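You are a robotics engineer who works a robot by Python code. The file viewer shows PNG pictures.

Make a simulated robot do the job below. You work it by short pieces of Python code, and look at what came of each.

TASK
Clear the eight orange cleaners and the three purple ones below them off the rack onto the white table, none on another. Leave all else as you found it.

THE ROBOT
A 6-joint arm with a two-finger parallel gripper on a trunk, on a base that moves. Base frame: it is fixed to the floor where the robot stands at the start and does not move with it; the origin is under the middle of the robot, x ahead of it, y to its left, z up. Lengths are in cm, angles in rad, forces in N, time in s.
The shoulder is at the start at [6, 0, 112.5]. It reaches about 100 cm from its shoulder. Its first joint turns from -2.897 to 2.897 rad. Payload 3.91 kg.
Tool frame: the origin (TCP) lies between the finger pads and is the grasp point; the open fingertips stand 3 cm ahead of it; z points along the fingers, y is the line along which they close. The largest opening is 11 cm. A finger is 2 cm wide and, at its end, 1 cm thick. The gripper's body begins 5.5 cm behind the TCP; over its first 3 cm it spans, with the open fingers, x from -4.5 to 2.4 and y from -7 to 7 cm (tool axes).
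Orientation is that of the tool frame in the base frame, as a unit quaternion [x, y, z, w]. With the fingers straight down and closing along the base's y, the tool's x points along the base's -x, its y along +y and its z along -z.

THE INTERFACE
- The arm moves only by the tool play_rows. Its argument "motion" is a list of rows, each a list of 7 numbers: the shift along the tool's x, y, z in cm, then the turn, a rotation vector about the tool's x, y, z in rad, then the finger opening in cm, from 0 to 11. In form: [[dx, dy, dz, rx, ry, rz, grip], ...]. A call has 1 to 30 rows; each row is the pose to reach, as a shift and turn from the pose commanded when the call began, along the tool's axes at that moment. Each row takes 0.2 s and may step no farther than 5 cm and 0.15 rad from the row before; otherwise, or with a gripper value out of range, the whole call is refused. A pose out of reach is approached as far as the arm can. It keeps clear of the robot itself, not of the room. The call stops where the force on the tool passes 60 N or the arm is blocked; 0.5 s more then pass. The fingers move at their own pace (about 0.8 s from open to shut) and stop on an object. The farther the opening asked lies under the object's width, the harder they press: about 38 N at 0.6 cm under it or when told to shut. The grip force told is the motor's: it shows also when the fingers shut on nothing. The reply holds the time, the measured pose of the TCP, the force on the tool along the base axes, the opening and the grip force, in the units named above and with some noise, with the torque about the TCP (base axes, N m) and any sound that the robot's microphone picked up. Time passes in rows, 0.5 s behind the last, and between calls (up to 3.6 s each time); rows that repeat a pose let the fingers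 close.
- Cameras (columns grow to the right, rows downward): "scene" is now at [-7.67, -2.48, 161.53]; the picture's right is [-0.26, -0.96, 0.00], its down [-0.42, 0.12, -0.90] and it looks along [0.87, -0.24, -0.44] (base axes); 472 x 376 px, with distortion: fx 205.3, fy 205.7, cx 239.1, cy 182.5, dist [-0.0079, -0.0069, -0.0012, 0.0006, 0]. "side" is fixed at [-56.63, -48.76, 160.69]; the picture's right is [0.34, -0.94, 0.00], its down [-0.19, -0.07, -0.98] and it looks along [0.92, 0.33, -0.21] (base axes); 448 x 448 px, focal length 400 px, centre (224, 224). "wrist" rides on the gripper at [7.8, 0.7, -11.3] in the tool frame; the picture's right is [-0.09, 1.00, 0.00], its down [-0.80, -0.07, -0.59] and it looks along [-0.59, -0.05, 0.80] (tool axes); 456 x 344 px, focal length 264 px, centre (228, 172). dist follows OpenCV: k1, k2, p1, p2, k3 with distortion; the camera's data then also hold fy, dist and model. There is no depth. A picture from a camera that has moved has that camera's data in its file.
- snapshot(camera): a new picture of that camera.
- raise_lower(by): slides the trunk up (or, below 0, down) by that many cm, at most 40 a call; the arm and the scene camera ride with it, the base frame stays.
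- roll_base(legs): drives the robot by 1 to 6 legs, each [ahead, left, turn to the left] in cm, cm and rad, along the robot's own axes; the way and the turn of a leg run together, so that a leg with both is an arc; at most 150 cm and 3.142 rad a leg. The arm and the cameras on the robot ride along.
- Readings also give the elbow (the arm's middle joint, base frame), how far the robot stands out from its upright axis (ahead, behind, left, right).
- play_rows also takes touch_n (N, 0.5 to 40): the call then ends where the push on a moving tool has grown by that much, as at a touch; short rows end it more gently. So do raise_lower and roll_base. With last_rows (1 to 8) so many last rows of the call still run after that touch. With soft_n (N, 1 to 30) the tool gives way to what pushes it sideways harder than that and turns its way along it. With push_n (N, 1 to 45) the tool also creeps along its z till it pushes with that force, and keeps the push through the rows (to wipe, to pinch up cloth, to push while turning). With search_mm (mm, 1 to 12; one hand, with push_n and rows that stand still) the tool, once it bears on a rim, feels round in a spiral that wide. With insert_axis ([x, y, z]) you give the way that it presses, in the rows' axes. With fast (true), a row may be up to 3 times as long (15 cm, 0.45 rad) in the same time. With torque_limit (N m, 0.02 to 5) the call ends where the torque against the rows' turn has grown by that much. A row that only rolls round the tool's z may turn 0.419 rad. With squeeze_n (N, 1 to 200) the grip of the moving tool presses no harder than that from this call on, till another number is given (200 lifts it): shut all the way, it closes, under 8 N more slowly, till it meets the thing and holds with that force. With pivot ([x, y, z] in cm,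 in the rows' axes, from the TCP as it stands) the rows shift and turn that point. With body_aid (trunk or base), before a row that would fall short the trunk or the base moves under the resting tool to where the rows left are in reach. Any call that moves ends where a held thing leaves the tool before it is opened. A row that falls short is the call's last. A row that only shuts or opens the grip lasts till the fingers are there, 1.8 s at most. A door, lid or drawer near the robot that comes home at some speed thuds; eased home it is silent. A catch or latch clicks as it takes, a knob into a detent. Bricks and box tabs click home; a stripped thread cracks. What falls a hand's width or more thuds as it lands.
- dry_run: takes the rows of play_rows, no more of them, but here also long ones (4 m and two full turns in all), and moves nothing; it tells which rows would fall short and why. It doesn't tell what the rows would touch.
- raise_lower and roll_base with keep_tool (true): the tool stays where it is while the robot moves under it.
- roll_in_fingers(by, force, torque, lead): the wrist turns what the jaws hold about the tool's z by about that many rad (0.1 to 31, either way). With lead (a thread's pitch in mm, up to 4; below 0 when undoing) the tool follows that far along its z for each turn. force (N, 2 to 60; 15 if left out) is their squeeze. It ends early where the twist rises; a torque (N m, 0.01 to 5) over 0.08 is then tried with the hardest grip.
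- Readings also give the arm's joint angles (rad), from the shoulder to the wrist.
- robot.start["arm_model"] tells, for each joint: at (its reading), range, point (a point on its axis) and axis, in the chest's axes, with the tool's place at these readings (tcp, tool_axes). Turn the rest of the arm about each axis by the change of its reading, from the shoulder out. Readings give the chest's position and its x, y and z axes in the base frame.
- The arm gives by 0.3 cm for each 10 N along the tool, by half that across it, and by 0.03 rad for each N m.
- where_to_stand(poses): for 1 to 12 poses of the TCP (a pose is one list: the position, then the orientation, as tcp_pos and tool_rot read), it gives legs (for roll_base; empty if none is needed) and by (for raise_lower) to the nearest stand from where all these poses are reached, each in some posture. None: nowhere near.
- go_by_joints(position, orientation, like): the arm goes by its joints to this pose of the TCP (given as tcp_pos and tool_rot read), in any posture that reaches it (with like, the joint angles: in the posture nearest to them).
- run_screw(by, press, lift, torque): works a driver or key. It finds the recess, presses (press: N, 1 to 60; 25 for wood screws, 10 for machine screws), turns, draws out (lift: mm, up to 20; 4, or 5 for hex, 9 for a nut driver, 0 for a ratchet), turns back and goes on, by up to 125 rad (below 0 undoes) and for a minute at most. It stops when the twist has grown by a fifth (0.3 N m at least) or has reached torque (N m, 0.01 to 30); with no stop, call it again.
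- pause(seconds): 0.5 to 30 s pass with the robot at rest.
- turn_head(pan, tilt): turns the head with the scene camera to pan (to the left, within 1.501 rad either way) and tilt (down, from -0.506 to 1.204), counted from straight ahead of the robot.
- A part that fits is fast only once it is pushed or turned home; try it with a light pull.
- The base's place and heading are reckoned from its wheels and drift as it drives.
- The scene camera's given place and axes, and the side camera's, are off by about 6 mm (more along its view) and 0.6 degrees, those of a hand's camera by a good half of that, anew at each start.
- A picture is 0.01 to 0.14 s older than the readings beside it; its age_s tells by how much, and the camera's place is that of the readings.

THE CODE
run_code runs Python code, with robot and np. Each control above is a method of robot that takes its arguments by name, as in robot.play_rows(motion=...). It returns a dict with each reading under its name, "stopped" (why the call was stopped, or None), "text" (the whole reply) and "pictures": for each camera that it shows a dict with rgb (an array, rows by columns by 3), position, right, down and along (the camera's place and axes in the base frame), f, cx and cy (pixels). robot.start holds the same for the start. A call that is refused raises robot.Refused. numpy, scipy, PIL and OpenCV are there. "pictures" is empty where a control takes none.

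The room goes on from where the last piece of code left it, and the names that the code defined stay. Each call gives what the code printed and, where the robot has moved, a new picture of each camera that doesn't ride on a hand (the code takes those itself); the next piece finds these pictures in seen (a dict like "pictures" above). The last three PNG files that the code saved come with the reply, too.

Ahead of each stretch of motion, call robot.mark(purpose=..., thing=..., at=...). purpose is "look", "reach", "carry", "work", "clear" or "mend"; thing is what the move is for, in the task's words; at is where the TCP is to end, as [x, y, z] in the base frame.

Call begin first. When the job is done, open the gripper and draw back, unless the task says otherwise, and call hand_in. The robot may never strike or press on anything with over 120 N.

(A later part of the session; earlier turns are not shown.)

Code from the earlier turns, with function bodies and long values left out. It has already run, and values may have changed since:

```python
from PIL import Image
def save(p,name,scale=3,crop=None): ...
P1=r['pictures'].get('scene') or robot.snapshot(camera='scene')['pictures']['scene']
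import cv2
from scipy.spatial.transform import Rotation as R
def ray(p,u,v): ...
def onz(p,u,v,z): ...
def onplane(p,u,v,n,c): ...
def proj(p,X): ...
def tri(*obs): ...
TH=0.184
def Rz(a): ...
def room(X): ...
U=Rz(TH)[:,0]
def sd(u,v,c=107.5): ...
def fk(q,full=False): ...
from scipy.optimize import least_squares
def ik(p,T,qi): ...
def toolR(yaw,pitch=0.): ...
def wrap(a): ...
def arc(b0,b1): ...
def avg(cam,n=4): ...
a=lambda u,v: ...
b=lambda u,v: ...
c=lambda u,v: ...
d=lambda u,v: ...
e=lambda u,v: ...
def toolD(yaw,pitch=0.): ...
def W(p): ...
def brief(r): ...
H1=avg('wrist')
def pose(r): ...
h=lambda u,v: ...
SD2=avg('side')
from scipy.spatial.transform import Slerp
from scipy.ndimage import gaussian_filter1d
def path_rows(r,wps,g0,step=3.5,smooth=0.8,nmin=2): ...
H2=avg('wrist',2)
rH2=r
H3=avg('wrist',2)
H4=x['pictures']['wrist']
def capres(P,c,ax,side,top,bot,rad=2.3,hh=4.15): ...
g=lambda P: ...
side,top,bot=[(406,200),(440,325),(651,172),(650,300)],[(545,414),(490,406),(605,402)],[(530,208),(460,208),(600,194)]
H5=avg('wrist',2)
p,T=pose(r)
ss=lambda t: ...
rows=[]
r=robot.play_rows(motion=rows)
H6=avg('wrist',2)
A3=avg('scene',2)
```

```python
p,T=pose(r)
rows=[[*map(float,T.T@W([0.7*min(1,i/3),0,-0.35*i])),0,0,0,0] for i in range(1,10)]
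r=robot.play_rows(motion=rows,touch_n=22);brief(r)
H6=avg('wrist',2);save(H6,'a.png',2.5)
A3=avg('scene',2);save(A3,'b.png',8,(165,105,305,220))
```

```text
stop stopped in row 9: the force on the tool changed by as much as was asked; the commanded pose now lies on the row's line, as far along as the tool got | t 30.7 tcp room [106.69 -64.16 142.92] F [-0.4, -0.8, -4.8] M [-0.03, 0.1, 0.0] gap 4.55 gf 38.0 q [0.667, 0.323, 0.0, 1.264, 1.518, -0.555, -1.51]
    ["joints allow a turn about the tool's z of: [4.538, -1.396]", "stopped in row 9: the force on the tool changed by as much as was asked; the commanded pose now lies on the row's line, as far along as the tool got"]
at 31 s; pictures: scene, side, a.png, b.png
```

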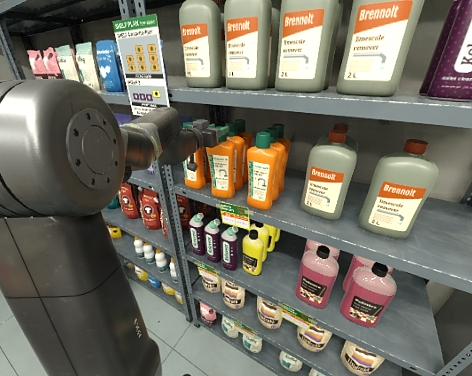

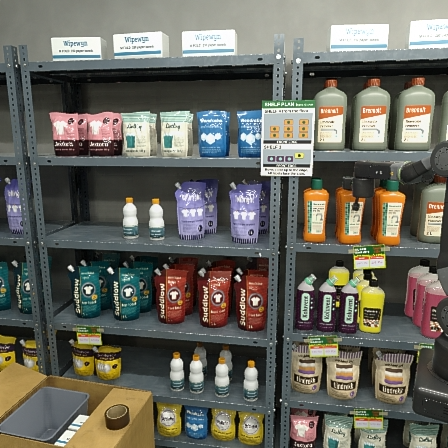

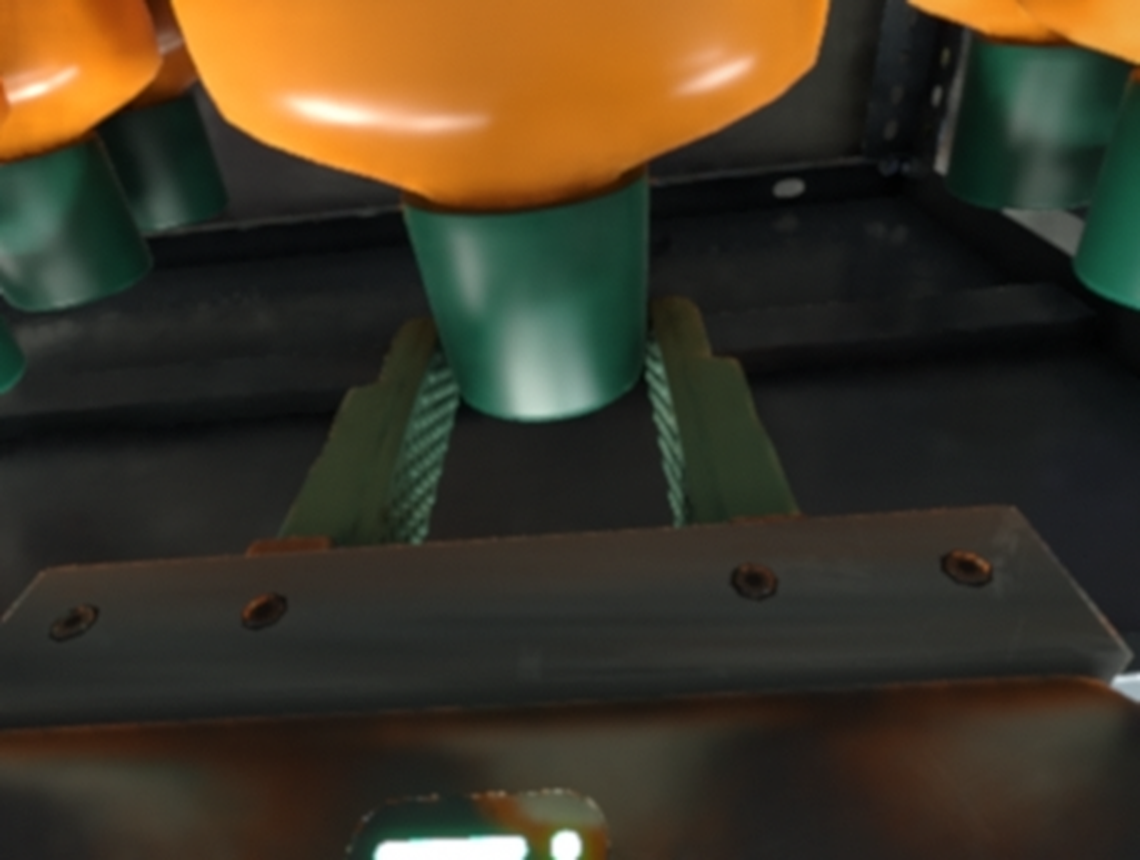

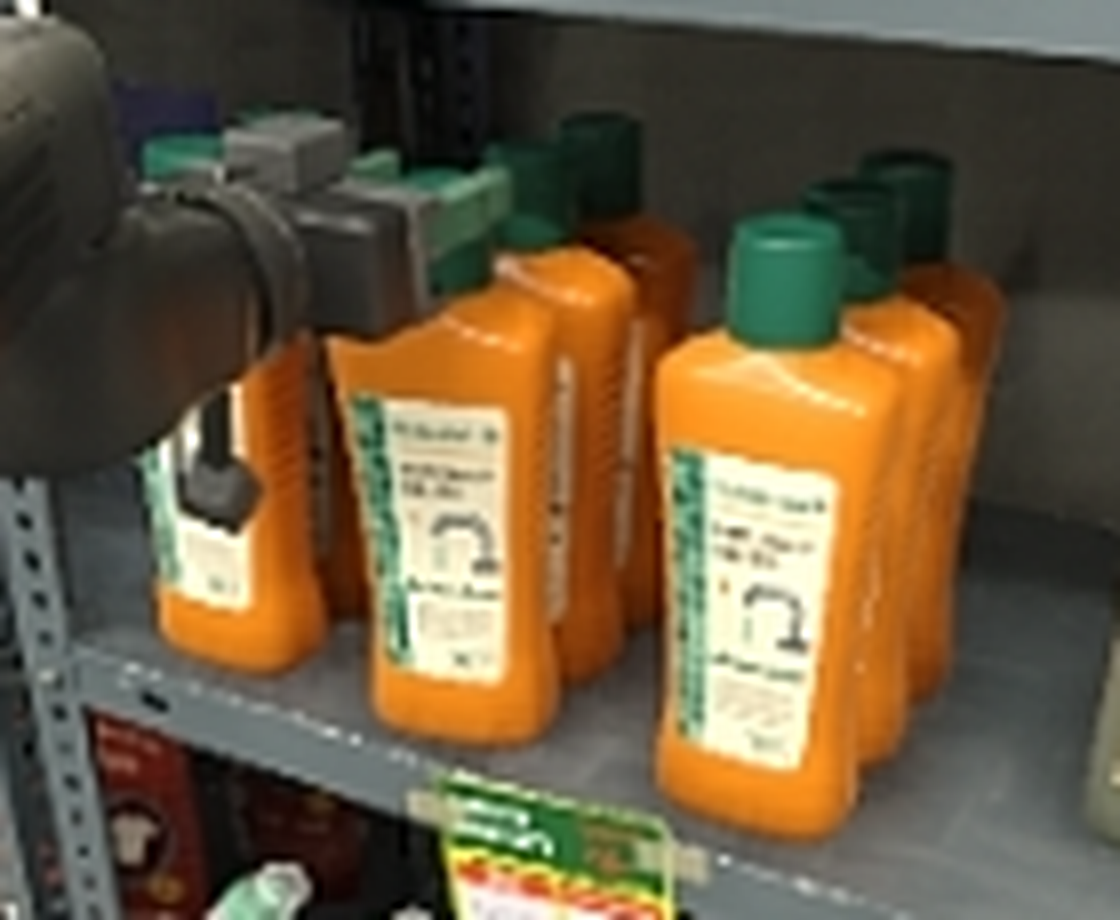

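```python
p,T=pose(r)
d1=T.T@(W([108.5,-64.15,140.3])-p)
rows=[[0,0,0,0,0,0,6.5]]+[[*map(float,d1*k),0,0,0,6.5] for k in (0.25,0.75,1)]+[[*map(float,d1),0,0,0,0]]*3
r=robot.play_rows(motion=rows);brief(r)
H7=avg('wrist',2);save(H7,'a.png',2);rH7=r
robot.mark(purpose="carry", thing="orange cleaner", at=W([-95,-222,103]).tolist())
rows=[[float(-2*ss(i/6)),0,0,0,0,0,0] for i in range(1,7)]
r=robot.play_rows(motion=rows);brief(r)
H8=avg('wrist',2);save(H8,'b.png',2)
```

```text
stop None | t 34.8 tcp room [108.21 -64.24 140.3 ] F [-1.6, 0.7, 1.2] M [0.06, 0.03, -0.02] gap 4.5 gf 38.2 q [0.677, 0.379, 0.0, 1.265, 1.449, -0.546, -1.428]
    ['mean force: [-1.14, 0.49, 0.05]', "joints allow a turn about the tool's z of: [4.363, -1.571]"]
stop None | t 36.9 tcp room [108.39 -64.06 142.07] F [-0.2, 0.9, -10.2] M [-0.01, 0.17, -0.03] gap 4.5 gf 38.3 q [0.688, 0.361, 0.0, 1.23, 1.543, -0.532, -1.534]
    ["joints allow a turn about the tool's z of: [4.538, -1.396]"]
at 37 s; pictures: scene, side, a.png, b.png
```

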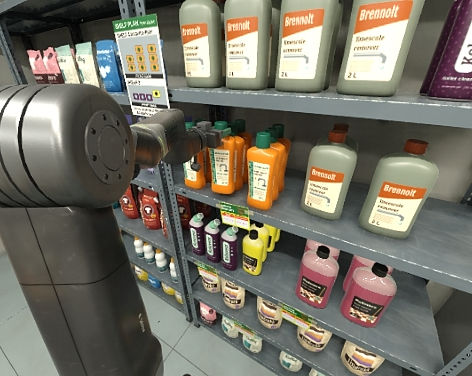

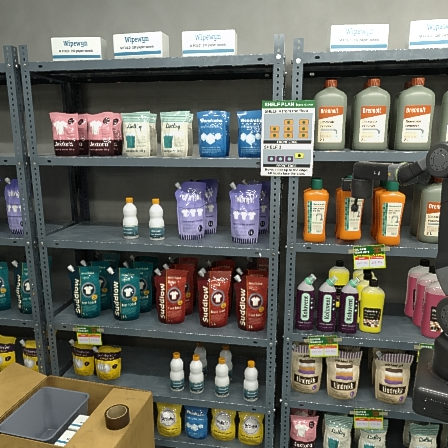

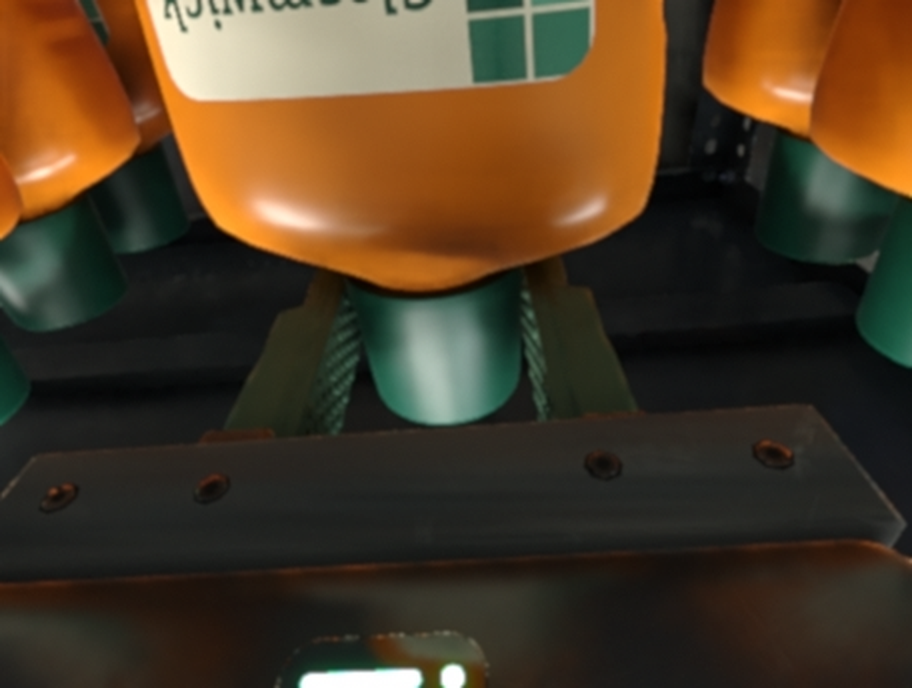

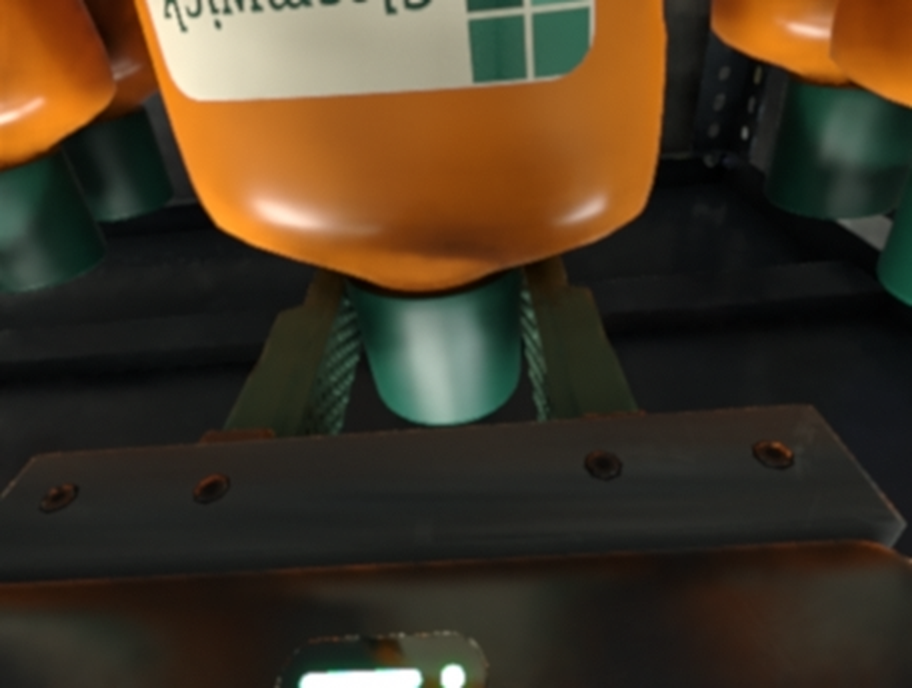

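```python
def glide(r,wps,g0,n=None,vmax=3.0,smooth=1.0):
    """smoothstep-timed, corner-rounded rows through wps: (pos, rotation or None, grip)"""
    p0,T0=pose(r);P=[p0];Ts=[T0];G=[g0]
    for p,T,g_ in wps: P.append(np.array(p,float));Ts.append(Ts[-1] if T is None else T);G.append(g_)
    L=[0.]
    for i in range(1,len(P)):
        L.append(L[-1]+max(np.linalg.norm(P[i]-P[i-1]),R.from_matrix(Ts[i-1].T@Ts[i]).magnitude()*34,1e-3))
    sx=np.linspace(0,L[-1],600);PP=np.stack([np.interp(sx,L,np.array(P)[:,k]) for k in range(3)],1)
    if len(P)>2 and smooth>0:
        ext=np.vstack([2*PP[0]-PP[:0:-1],PP,2*PP[-1]-PP[-2::-1]]);PP=gaussian_filter1d(ext,smooth/(sx[1]),axis=0)[599:1199]
    sl=Slerp(L,R.from_matrix(Ts))
    if n is None: n=int(min(30,max(4,np.ceil(1.5*L[-1]/vmax),np.ceil(np.sqrt(6*L[-1]/0.9)))))
    rows=[]
    for i in range(1,n+1):
        x=min(L[-1],L[-1]*ss(i/n));p=np.array([np.interp(x,sx,PP[:,k]) for k in range(3)])
        rows.append([*(T0.T@(p-p0)),*R.from_matrix(T0.T@sl(x).as_matrix()).as_rotvec(),np.interp(x,L,G)])
    return [[float(v) for v in row] for row in rows]
r=robot.play_rows(motion=glide(r,[(W([92,-64.1,142.2]),toolD(TH),0)],0,n=12));brief(r)
H9=avg('wrist',2);save(H9,'b.png',2)
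```

```text
stop None | t 40.4 tcp room [ 92.03 -64.   142.02] F [-0.1, 0.8, -9.0] M [-0.02, 0.16, 0.0] gap 4.5 gf 38.2 q [0.422, 0.073, 0.0, 1.559, 1.508, -0.805, -1.484]
    ["joints allow a turn about the tool's z of: [4.363, -1.396]"]
at 40 s; pictures: scene, side, b.png
```

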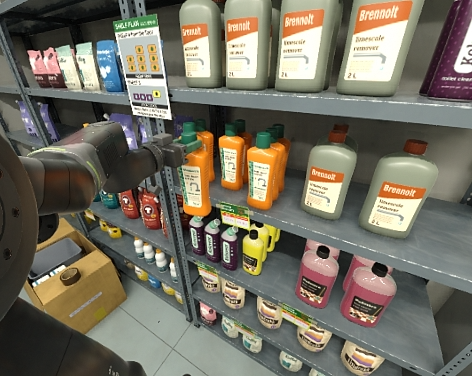

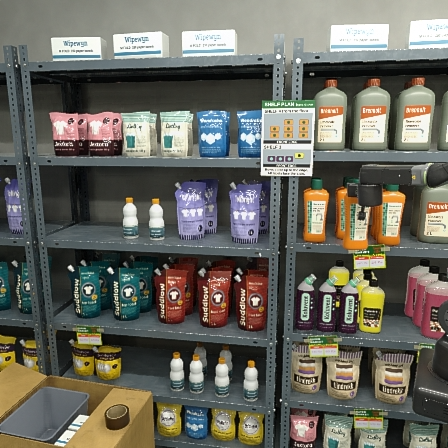

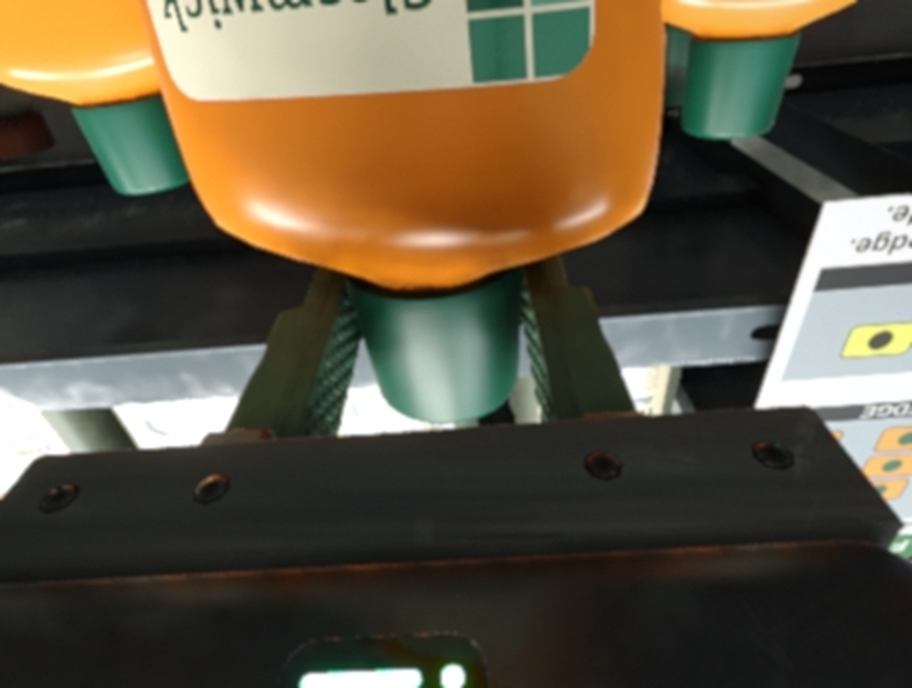

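```python
def base_room(r):
    b=np.array(r['robot x, y, heading'],float);q=room([b[0],b[1],0]);return np.array([q[0],q[1],b[2]-TH])
def legs_to(b0,b1,n):
    return [arc(b0+(b1-b0)*i/n,b0+(b1-b0)*(i+1)/n) for i in range(n)]
def sweep(b0,legs,pt):
    b=np.array(b0,float);B=[];Q=[];loc=Rz(-b[2])[:2,:2]@(np.array(pt[:2])-b[:2])
    for l in legs:
        for i in range(60):
            b[:2]+=Rz(b[2]+l[2]/120)[:2,:2]@np.array(l[:2])/60;b[2]+=l[2]/60
            B.append(b.copy());Q.append(b[:2]+Rz(b[2])[:2,:2]@loc)
    B=np.array(B);Q=np.array(Q);return B,Q
b0=base_room(r);b1=np.array([-17,-190,np.radians(250)])
legs=legs_to(b0,b1,2);B,Q=sweep(b0,legs,room(r['tcp_pos']));print(legs,B.min(0),B.max(0),Q.min(0),Q.max(0))
r=robot.roll_base(legs=legs);brief(r);print(base_room(r))
T1=avg('scene');save(T1,'a.png',2.5)
H9=avg('wrist',2);save(H9,'b.png',2)
```

```text
[[-34.0016454922763, 54.33788029202428, 1.572661564992912], [54.40120689941696, 33.900233313350874, 1.572661564992912]] [ -17.88 -190.      1.24] [ 45.01 -93.6    4.36] [ -70.9  -219.54] [ 90.21 -54.44]
stop None | t 48.6 tcp room [ -62.06 -219.61  142.19] F [0.6, 0.4, -8.5] M [0.03, -0.14, -0.01] gap 4.5 gf 38.2 q [0.424, 0.073, 0.0, 1.557, 1.508, -0.803, -1.484]
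    ['cut short: leg 1, 2']
[ -15.95 -189.87   -1.91]
at 49 s; pictures: scene, side, a.png, b.png
```

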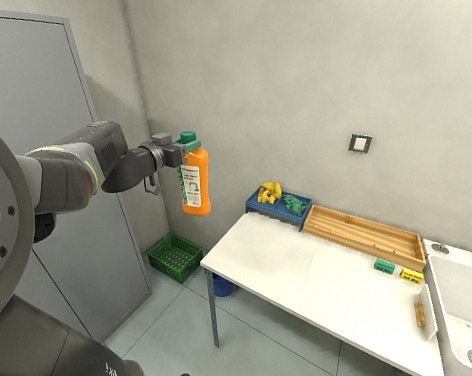

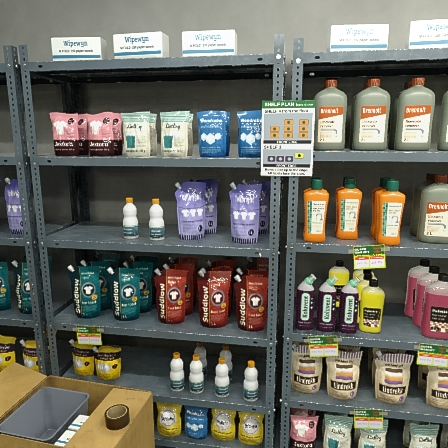

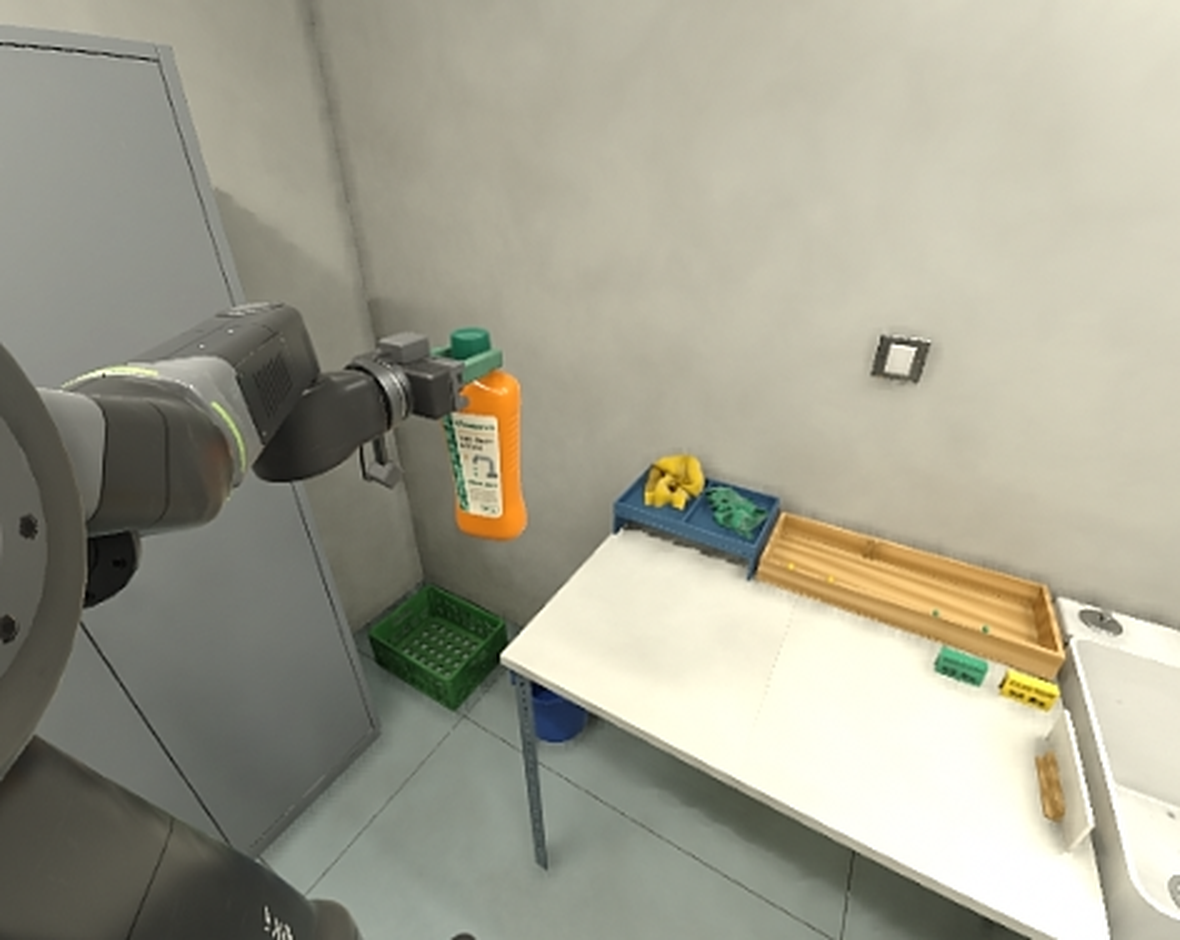

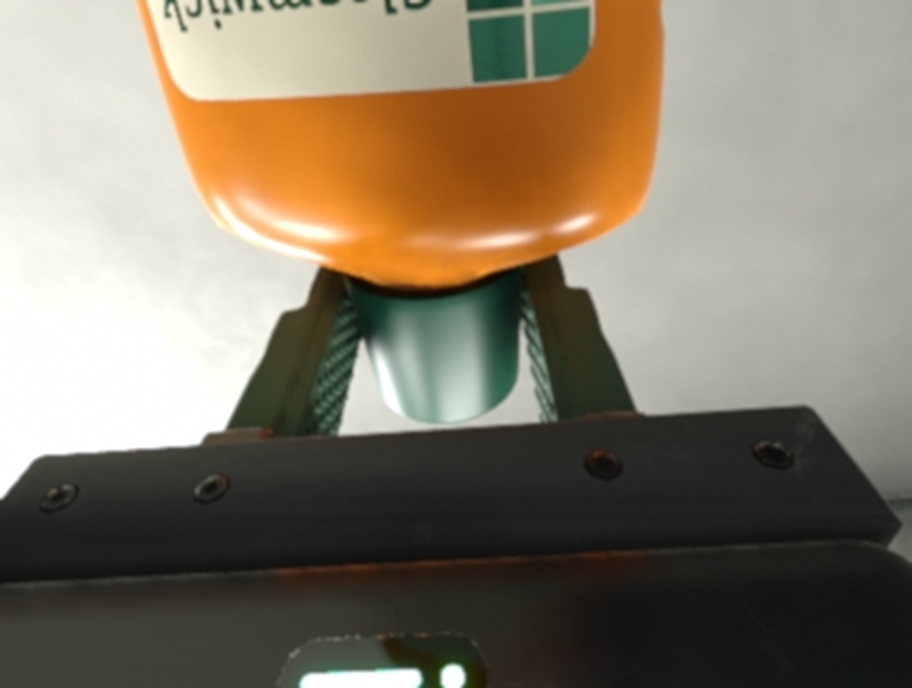

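```python
t1=lambda u,v:(T1,u/2.5,v/2.5); p1=lambda u,v:(P1,255+u/7,120+v/7)
foot=onz(*t1(544,868),0);print('foot',room(foot))
print('leg top',room(onplane(*t1(520,676),U,foot@U)))
for n,o in dict(corner=(t1(501,655),p1(113,208)),sw=(t1(901,358),(P1,916/2.5,287/2.5)),foot=(t1(544,868),p1(103,627)),blue=(t1(779,498),p1(632,222)),wood=(t1(1049,585),p1(870,420))).items():
    X,er=tri(*o);print(n,room(X),er)
for z in (78,81):
  print(z)
  for n,o in dict(corner=t1(501,655),edge=t1(1040,935),backleft=t1(617,532),bluefoot=t1(749,579),wood1=t1(757,579),wood2=t1(1056,680),green=t1(936,672),stick=t1(1037,760),stick2=t1(1045,818),right=t1(1107,935)).items(): print('  ',n,room(onz(*o,z)))
save(T1,'a.png',4,(190,170,472,376))
```

```text
foot [ -69.27 -223.54    0.  ]
leg top [ -69.27 -224.27   76.37]
corner [ -68.18 -227.48   81.43] [0.05, 0.05]
sw [-133.68 -174.63  129.16] [0.24, 0.24]
foot [ -70.5  -223.63   -0.11] [1.15, 1.15]
blue [-134.52 -191.97   90.43] [0.01, 0.01]
wood [-132.6  -136.82   88.02] [0.02, 0.02]
78
   corner [ -70.36 -229.61   78.  ]
   edge [ -68.83 -142.67   78.  ]
   backleft [-117.02 -228.15   78.  ]
   bluefoot [-116.21 -192.78   78.  ]
   wood1 [-117.13 -191.14   78.  ]
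   wood2 [-116.81 -134.44   78.  ]
   green [-107.95 -154.54   78.  ]
   stick [ -96.31 -139.96   78.  ]
   stick2 [ -86.11 -140.15   78.  ]
   right [ -72.67 -134.87   78.  ]
81
   corner [ -68.51 -227.77   81.  ]
   edge [ -67.03 -143.96   81.  ]
   backleft [-113.48 -226.36   81.  ]
   bluefoot [-112.7  -192.26   81.  ]
   wood1 [-113.59 -190.69   81.  ]
   wood2 [-113.28 -136.03   81.  ]
   green [-104.73 -155.4    81.  ]
   stick [ -93.51 -141.35   81.  ]
   stick2 [ -83.69 -141.54   81.  ]
   right [ -70.73 -136.45   81.  ]
at 49 s; pictures: a.png
```

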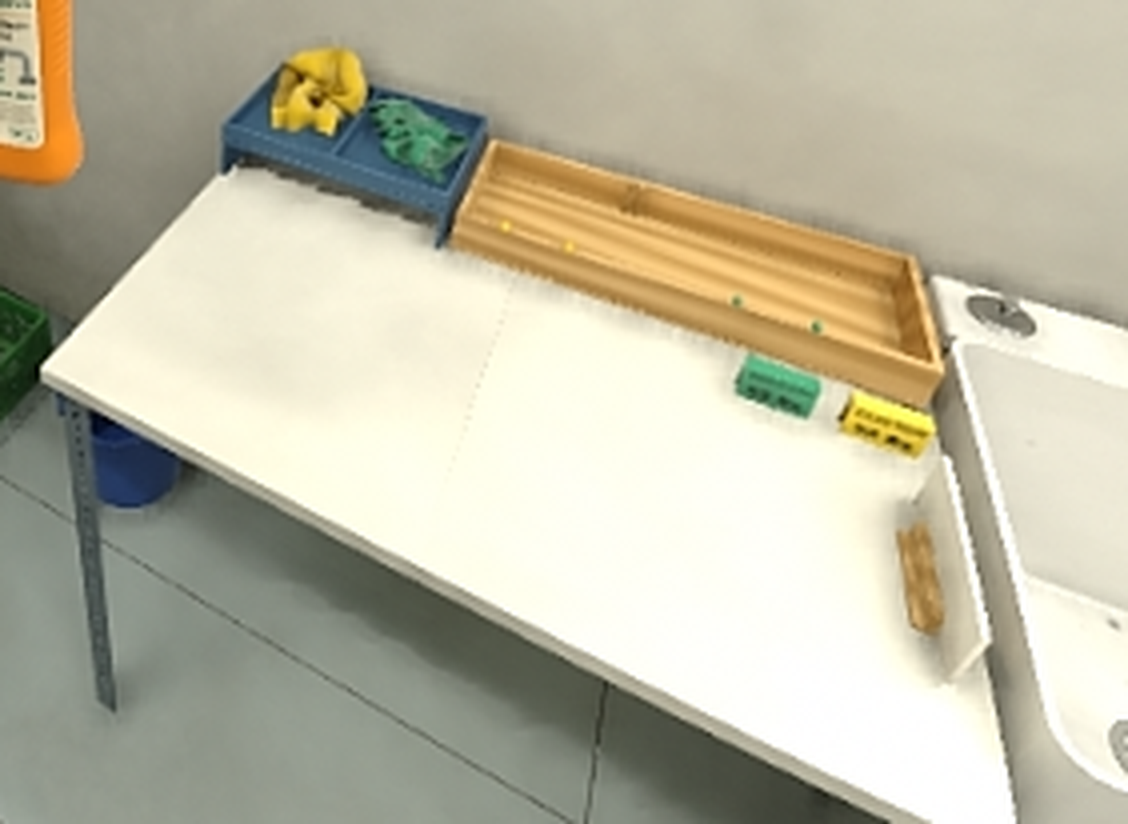

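```python
tgt=np.array([-100.5,-214,104.8]);robot.mark(purpose="carry", thing="orange cleaner", at=W(tgt).tolist())
rows=glide(r,[(W([tgt[0],tgt[1],108.0]),toolD(TH+np.pi),0)],0,vmax=3.8)
print(robot.dry_run(motion=rows)['text'])
r=robot.play_rows(motion=rows);brief(r)
r=robot.play_rows(motion=[[0.3*i,0,0,0,0,0,0] for i in range(1,21)],touch_n=8);brief(r)
H9=avg('wrist',2);save(H9,'b.png',2)
T2=avg('scene',2);save(T2,'a.png',5,(160,140,380,320))
```

```text
every row is in reach
stop None | t 53.8 tcp room [-100.44 -214.08  108.13] F [0.4, 0.9, -10.4] M [0.05, -0.17, 0.01] gap 4.5 gf 38.4 q [0.864, 1.161, 0.0, 0.934, 0.66, -0.63, -0.559]
    ["joints allow a turn about the tool's z of: [3.491, -2.443]"]
stop stopped in row 9: the force on the tool changed by as much as was asked; the commanded pose now lies on the row's line, as far along as the tool got | t 56.2 tcp room [-100.58 -214.13  106.12] F [0.8, -0.6, -2.6] M [-0.01, -0.09, -0.01] gap 4.5 gf 37.9 q [0.862, 1.199, 0.0, 0.925, 0.635, -0.656, -0.529]
    ["joints allow a turn about the tool's z of: [3.491, -2.443]", "stopped in row 9: the force on the tool changed by as much as was asked; the commanded pose now lies on the row's line, as far along as the tool got"]
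at 56 s; pictures: scene, side, b.png, a.png
```

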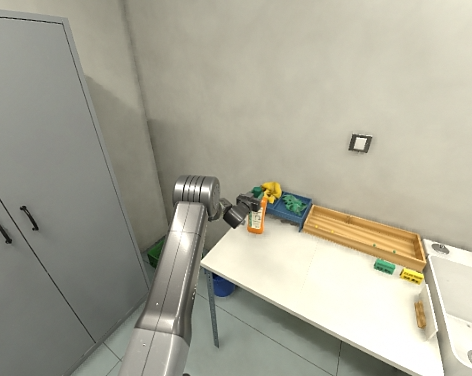

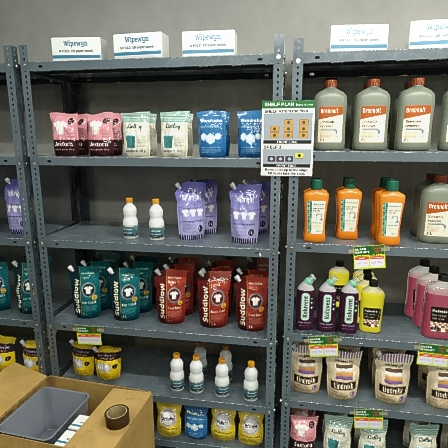

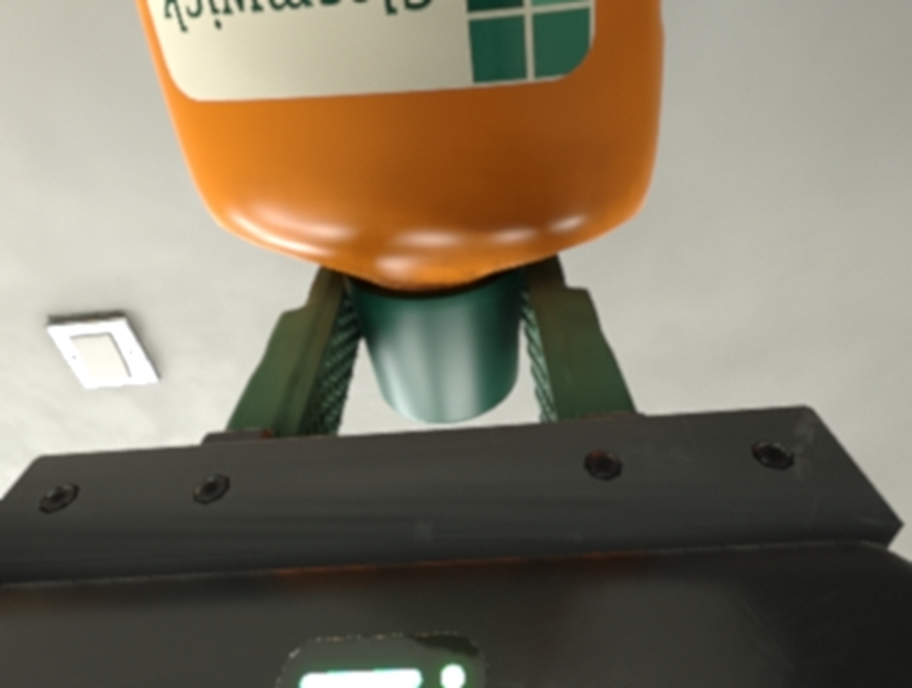

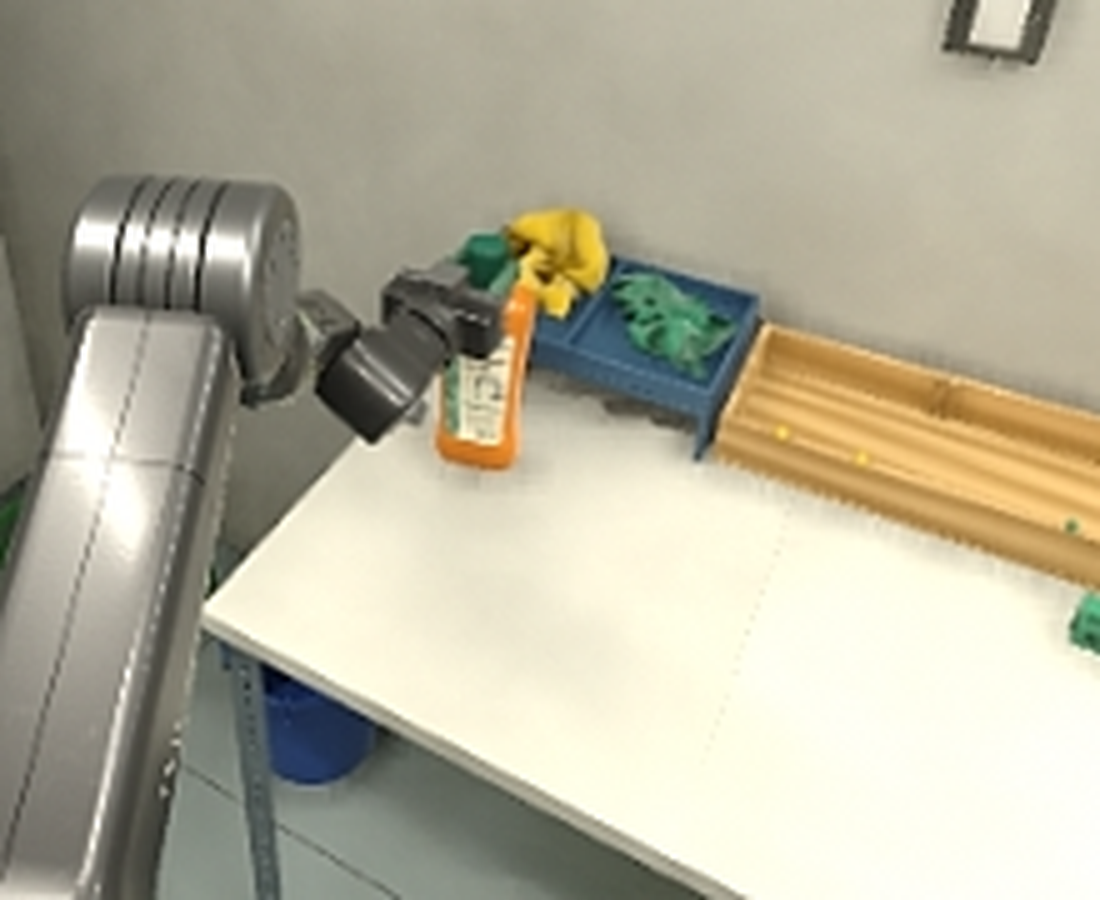

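```python
TH70=np.radians(70)
def travel_pose(r,du=44,dv=24,z=140.4,pitch=0.):
    c=np.array(r['chest position'],float);ax=np.array(r['chest axes'][0]);hd=np.arctan2(ax[1],ax[0]);yaw=hd-TH70
    p=c+Rz(hd)@[6,0,0]+Rz(yaw)@[du,dv,0];p[2]=z;return p,toolD(yaw,pitch)
def stand_for(uv,yaw,du,dv=24):
    sh=np.array([uv[0],uv[1],0])-Rz(yaw)@[du,dv,0];b=sh-Rz(yaw+TH70)@[6,0,0];return np.array([b[0],b[1],yaw+TH70])
def drive(r,b1,sense,n=2,go=True):
    b0=base_room(r);b1=np.array(b1,float);dd=(b1[2]-b0[2])%(2*np.pi)
    b1[2]=b0[2]+(dd if sense>0 else dd-2*np.pi)
    legs=legs_to(b0,b1,n);B,Q=sweep(b0,legs,room(r['tcp_pos']))
    print('base u',B[:,0].min().round(1),B[:,0].max().round(1),'tool u',Q[:,0].min().round(1),Q[:,0].max().round(1),'tool v',Q[:,1].min().round(1),Q[:,1].max().round(1))
    assert B[:,0].min()>-28 and B[:,0].max()<64 and Q[:,0].max()<97
    if not go: return B,Q
    r=robot.roll_base(legs=legs);brief(r);print('base',base_room(r));return r
def release(r,thing,gopen=7.5,gend=7.5,back=7,**kw):
    p,T=pose(r);pe,Te=travel_pose(r,**kw);robot.mark(purpose="clear",thing=thing,at=pe.tolist())
    z=T[:,2].copy();z[2]=0
    rows=[[0,0,0,0,0,0,gopen]]+glide(r,[(p-back*z+[0,0,0.5],None,gopen),(pe,Te,gend)],gopen,vmax=4.5,smooth=2)
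    r=robot.play_rows(motion=rows);brief(r);return r
from scipy.ndimage import map_coordinates, gaussian_filter
from scipy.optimize import minimize
def cap_outline(P,c,rad=2.3,hh=4.15):
    d=P['position']-c;a0=np.arctan2(d[1],d[0]);al=np.arccos(rad/np.hypot(d[0],d[1]))
    ring=lambda an,rr,z:c+np.stack([rr*np.cos(an),rr*np.sin(an),z+0*an],1)
    an=a0+np.linspace(-1.2,1.2,16);zz=np.linspace(-hh+0.3,-0.4,14)
    return [proj(P,X) for X in (ring(an,rad-0.1,0),ring(an,rad,-hh),ring(a0-al+0*zz,rad,zz),ring(a0+al+0*zz,rad,zz))]
def fit_cap(P,guess,ru=3,rv=5,show='a.png'):
    im=np.sqrt(P['rgb'].astype(float)+4);gr=gaussian_filter(im[...,1]-im[...,0],0.7);gr=np.clip(gr,-1,3)
    def sc(x,off=1.5):
        cs=cap_outline(P,W(x));cen=np.vstack(cs).mean(0);t=0
        for q in cs:
            tg=np.gradient(q,axis=0);n=np.stack([tg[:,1],-tg[:,0]],1);n/=np.linalg.norm(n,axis=1)[:,None];n*=np.sign(((q-cen)*n).sum(1))[:,None]
            f=lambda w_:map_coordinates(gr,[w_[:,1]-0.5,w_[:,0]-0.5],order=1,mode='nearest')
            t+=np.mean(f(q-off*n)-f(q+off*n))
        return -t
    G=[np.array([guess[0]+i,guess[1]+j,guess[2]+k]) for i in np.arange(-ru,ru+.1,0.6) for j in np.arange(-rv,rv+.1,0.33) for k in (-0.3,0,0.3)]
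    x=min(G,key=lambda x:sc(x,3));f=minimize(sc,x,method='Nelder-Mead',options=dict(initial_simplex=np.vstack([x,x+np.diag([.4,.15,.15])]),xatol=0.01,fatol=1e-3))
    o=cv2.resize(P['rgb'],None,fx=2,fy=2,interpolation=cv2.INTER_CUBIC)
    for q in cap_outline(P,W(f.x)): cv2.polylines(o,[np.round(q*2).astype(np.int32)],False,(255,0,255),1)
    if show: Image.fromarray(o).save(show)
    print('cap',f.x,'score',round(-f.fun,2));return f.x
fit_cap(H1,[109,-64,142.75],show=None);fit_cap(H1,[109,-80,142.75],show=None);fit_cap(H1,[109,-49,142.75],show=None);fit_cap(H2,[109,-64,142.75],show=None)
r=release(r,"orange cleaner")
T2=avg('scene',2);save(T2,'b.png',4,(190,150,472,376))
robot.mark(purpose="reach",thing="orange cleaner",at=W([108.7,-80.2,140.4]).tolist())
r=drive(r,stand_for([109,-80.2],0,60),-1)
H=avg('wrist',3);cap=fit_cap(H,[109.5,-80.4,142.75])
```

```text
cap [108.92 -64.47 142.66] score 9.11
cap [109.01 -80.33 142.75] score 7.44
cap [109.14 -50.05 142.68] score 7.19
cap [109.42 -64.58 142.61] score 5.77
stop None | t 62.6 tcp room [ -61.75 -220.01  140.17] F [-0.3, 0.7, -0.2] M [-0.01, 0.03, -0.01] gap 7.48 gf 0.0 q [0.407, 0.096, 0.0, 1.59, 1.466, -0.824, -1.414]
    ["joints allow a turn about the tool's z of: [4.363, -1.571]"]
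base u -16.2 46.9 tool u -68.7 93.0 tool v -217.9 -67.9
stop None | t 70.8 tcp room [ 92.25 -80.76 140.14] F [0.3, -0.4, 0.3] M [0.0, 0.0, -0.02] gap 7.48 gf 0.0 q [0.407, 0.096, 0.0, 1.588, 1.466, -0.824, -1.415]
    ['cut short: leg 1, 2']
base [  45.48 -109.47    1.2 ]
cap [110.46 -82.02 142.61] score 9.03
at 71 s; pictures: scene, side, b.png, a.png
```

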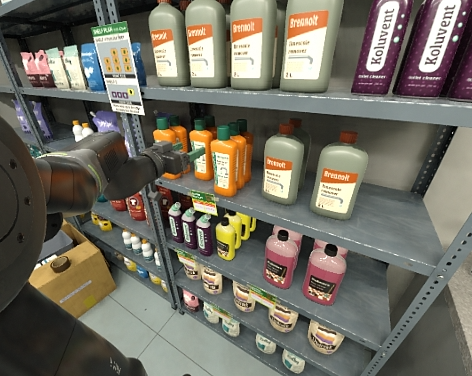

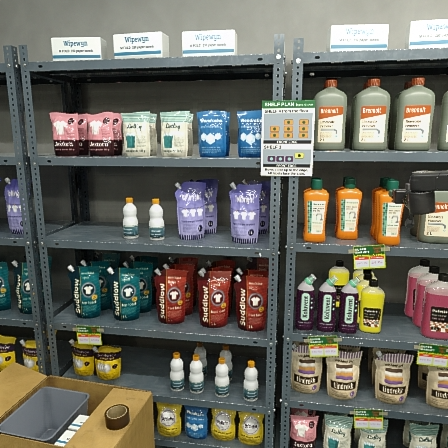

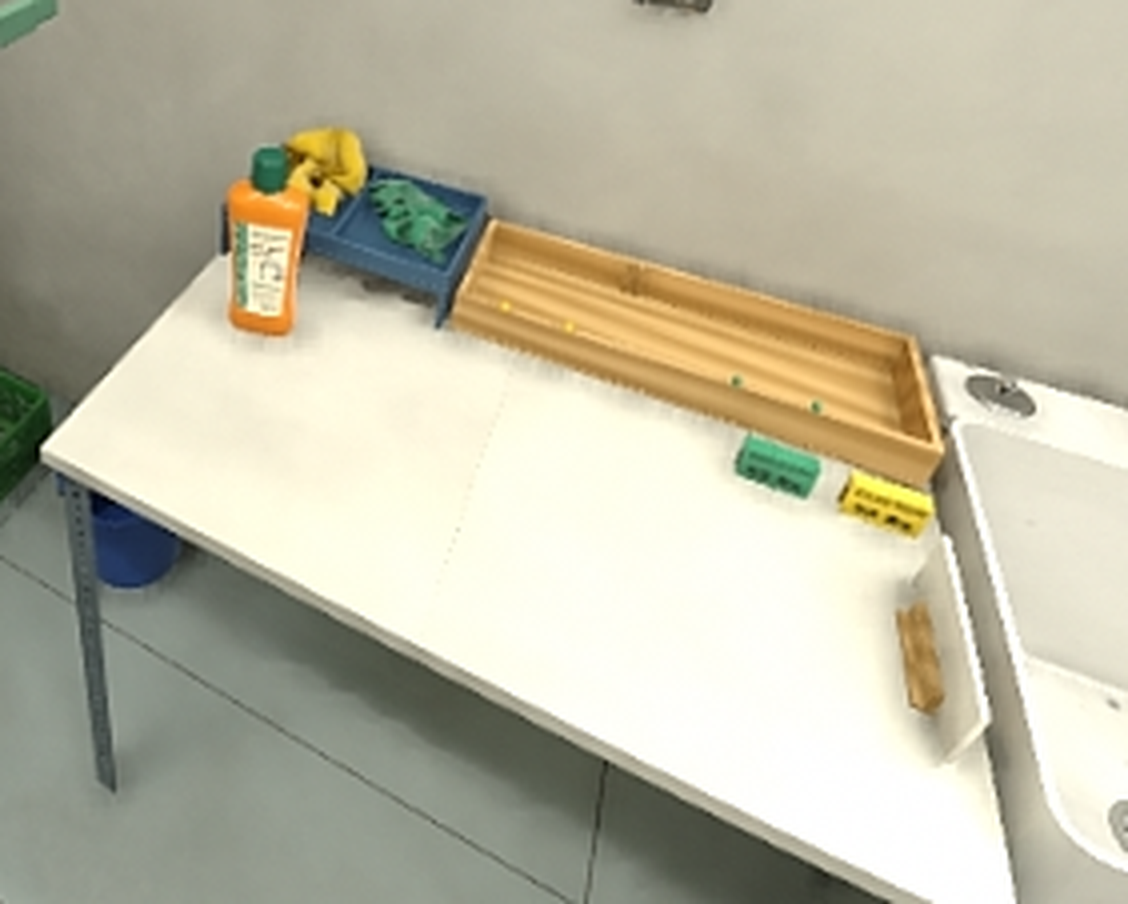

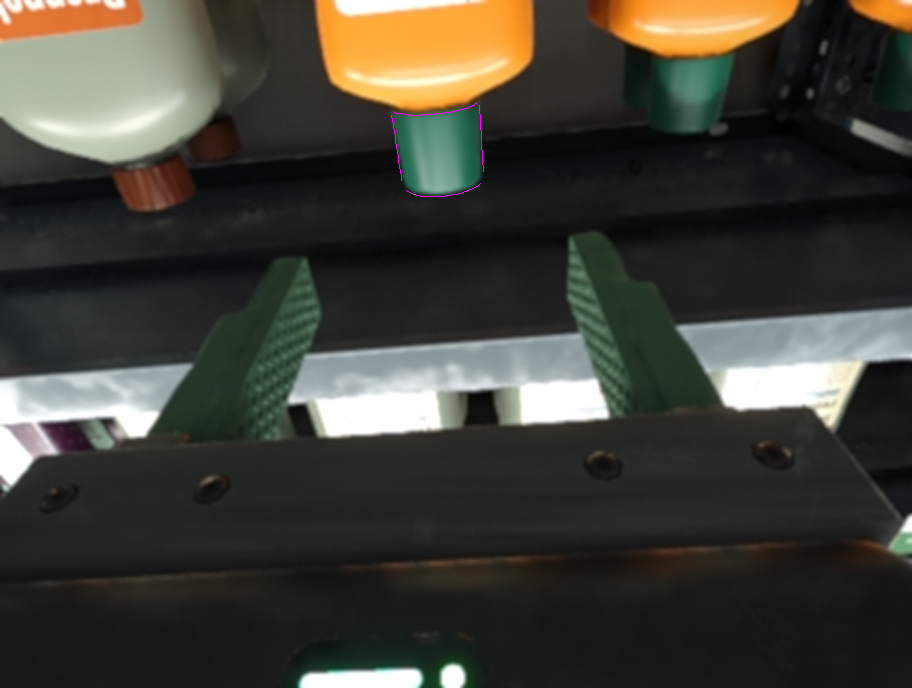

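```python
def lipyaw(P,a_,b_,sc=2):
    A=room(onz(P,a_[0]/sc,a_[1]/sc,150.7));B=room(onz(P,b_[0]/sc,b_[1]/sc,150.7));d=B-A;return np.arctan2(-d[0],d[1]),A,B
print(lipyaw(H,(0,377),(912,311)),lipyaw(H1,(0,513),(1030,438),2.5))
def held_cap(r,show='c.png'):
    p,T=pose(r);Hh=avg('wrist',1);x=fit_cap(Hh,room(p+T@[0,-0.33,0.6])+[0,0,2.3],ru=0.6,rv=0.33,show=show);l=T.T@(W(x)-p);print('cap in tool',l);return l
def pick_orange(r,cap,yaw=0.,pitch=0.,dest=None,lift=2.0,short=0.2,gopen=7.5):
    Tg=toolD(TH+yaw,pitch);f=Rz(TH+yaw)[:,0];gp=W(cap)+0.35*Tg[:,1]-short*f;gp[2]=140.35
    robot.mark(purpose="reach",thing="orange cleaner",at=gp.tolist())
    p,T=pose(r);dist=(gp-p)@f
    rows=glide(r,[(gp-(dist-8)*f,Tg,gopen),(gp,Tg,gopen)],gopen,vmax=3.5,smooth=2)
    rows+=[rows[-1][:6]+[0]]*3
    r=robot.play_rows(motion=rows);brief(r)
    assert r['stopped'] is None and 4.2<r['finger_gap']<4.8
    global zgrip;zgrip=r['tcp_pos'][2]
    robot.mark(purpose="carry",thing="orange cleaner",at=W(dest).tolist())
    p,T=pose(r);pe,Te=travel_pose(r);back=(p-pe)@f;n=int(max(10,np.ceil(1.5*back/2.8)))
    rows=[[*map(float,T.T@(np.array([0,0,lift*ss(i/6)])-f*back*ss((i-4)/n))),0,0,0,0] for i in range(1,n+5)]
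    return r,rows
def table_fit(P,x0,show='b.png',mark=None):
    zt=81.7
    segs=[(TC,TE,0.03,0.95),(TC,TB,0.05,0.55),(TW1,TW2,0.05,0.95)]
    im=gaussian_filter(P['rgb'][...,2].astype(float),0.6)
    cen=np.array([-90,-185,zt])
    def tf(x,X): return (Rz(x[2])@(np.atleast_2d(X)-cen).T).T+cen+[x[0],x[1],0]
    def pr(x,X): return proj(P,(Rz(TH)@tf(x,X).T).T)
    def sc(x,off=1.0):
        t=0;c_=pr(x,cen)[0]
        for A,B,s0,s1 in segs:
            q=pr(x,A+np.linspace(s0,s1,40)[:,None]*(B-A));tg=q[-1]-q[0];n=np.array([tg[1],-tg[0]]);n/=np.linalg.norm(n);n*=np.sign((q[20]-c_)@n)
            f=lambda w_:map_coordinates(im,[w_[:,1]-0.5,w_[:,0]-0.5],order=1,mode='nearest')
            t+=np.mean(np.clip(f(q-off*n)-f(q+off*n),0,90)*(f(q-(off+1)*n)>170))
        return -t
    G=[np.array(x0)+[i,j,k] for i in np.arange(-6,6.1,0.6) for j in np.arange(-6,6.1,0.6) for k in np.arange(-0.05,0.051,0.0125)]
    x=min(G,key=lambda x:sc(x,1.3));f=minimize(sc,x,method='Nelder-Mead',options=dict(initial_simplex=np.vstack([x,x+np.diag([.3,.3,.005])])));x=f.x
    o=cv2.resize(P['rgb'],None,fx=3,fy=3,interpolation=cv2.INTER_CUBIC)
    for A,B,_,_ in segs: cv2.polylines(o,[np.round(pr(x,A+np.linspace(0,1,10)[:,None]*(B-A))*3).astype(np.int32)],False,(255,0,255),1)
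    if mark is not None:
        m=np.array([mark[0],mark[1],zt])+np.array([[3,5,0],[3,-5,0],[-3,-5,0],[-3,5,0]]);cv2.polylines(o,[np.round(pr(x,m)*3).astype(np.int32)],True,(255,0,0),1)
    Image.fromarray(o[330:,300:]).save(show);print('table drift',x[:2],round(x[2],3),'score',round(-f.fun,1))
    return x,(lambda X:tf(x,X)[0])
TC,TE,TB,TW1,TW2=[room(onz(*t1(*q),81.7)) for q in ((501,655),(1040,933),(617,532),(757,579),(1056,680))]
print(TC,TE,TB,TW1,TW2)
td0,_=table_fit(T2,[0,0,0])
SP=[[-101.2,v_,106.1] for v_ in (-214,-198.5,-183,-167.5)]+[[-89.7,v_,106.1] for v_ in (-214,-198.5,-183,-167.5)]
r,rows=pick_orange(r,cap,dest=SP[1],lift=2.6)
r=robot.play_rows(motion=rows);brief(r)
l=held_cap(r)
if l[0]<-1.7:
    r=drive(r,stand_for(SP[1],np.pi,80),+1)
    T3=avg('scene',2);td,tf=table_fit(T3,td0,mark=SP[1])
```

```text
(np.float64(-0.022233646510681264), array([ 105.28, -109.98,  150.7 ]), array([106.48, -56.12, 150.7 ])) (np.float64(-0.00770472016258111), array([104.09, -89.9 , 150.7 ]), array([104.42, -47.41, 150.7 ]))
[ -68.07 -227.33   81.7 ] [ -66.85 -144.24   81.7 ] [-112.65 -225.94   81.7 ] [-112.76 -190.58   81.7 ] [-112.45 -136.4    81.7 ]
table drift [-0.02 -0.52] 0.001 score 214.2
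stop None | t 75.4 tcp room [110.49 -81.53 140.32] F [0.7, -0.2, 0.5] M [0.07, -0.06, 0.03] gap 4.57 gf 37.7 q [0.703, 0.403, 0.0, 1.223, 1.473, -0.504, -1.454]
    ['mean force: [0.66, 0.44, 0.11]', "joints allow a turn about the tool's z of: [4.363, -1.571]"]
stop None | t 79.2 tcp room [ 92.18 -81.57 142.77] F [-0.5, 0.2, -10.0] M [0.01, 0.13, -0.01] gap 4.57 gf 37.9 q [0.443, 0.047, 0.0, 1.56, 1.536, -0.763, -1.522]
    ["joints allow a turn about the tool's z of: [4.538, -1.396]"]
cap [ 93.28 -82.2  145.43] score 3.49
cap in tool [-2.66 -0.63  1.09]
base u -19.1 44.7 tool u -70.1 90.6 tool v -197.6 -64.4
stop None | t 87.5 tcp room [ -64.33 -198.84  142.8 ] F [-0.1, 0.2, -9.4] M [0.0, -0.12, 0.01] gap 4.57 gf 37.9 q [0.443, 0.045, 0.0, 1.56, 1.536, -0.763, -1.524]
    ['cut short: leg 1, 2']
base [ -18.9  -169.24   -1.9 ]
table drift [-0.13  0.16] 0.002 score 213.6
at 87 s; pictures: scene, side, c.png, b.png
```

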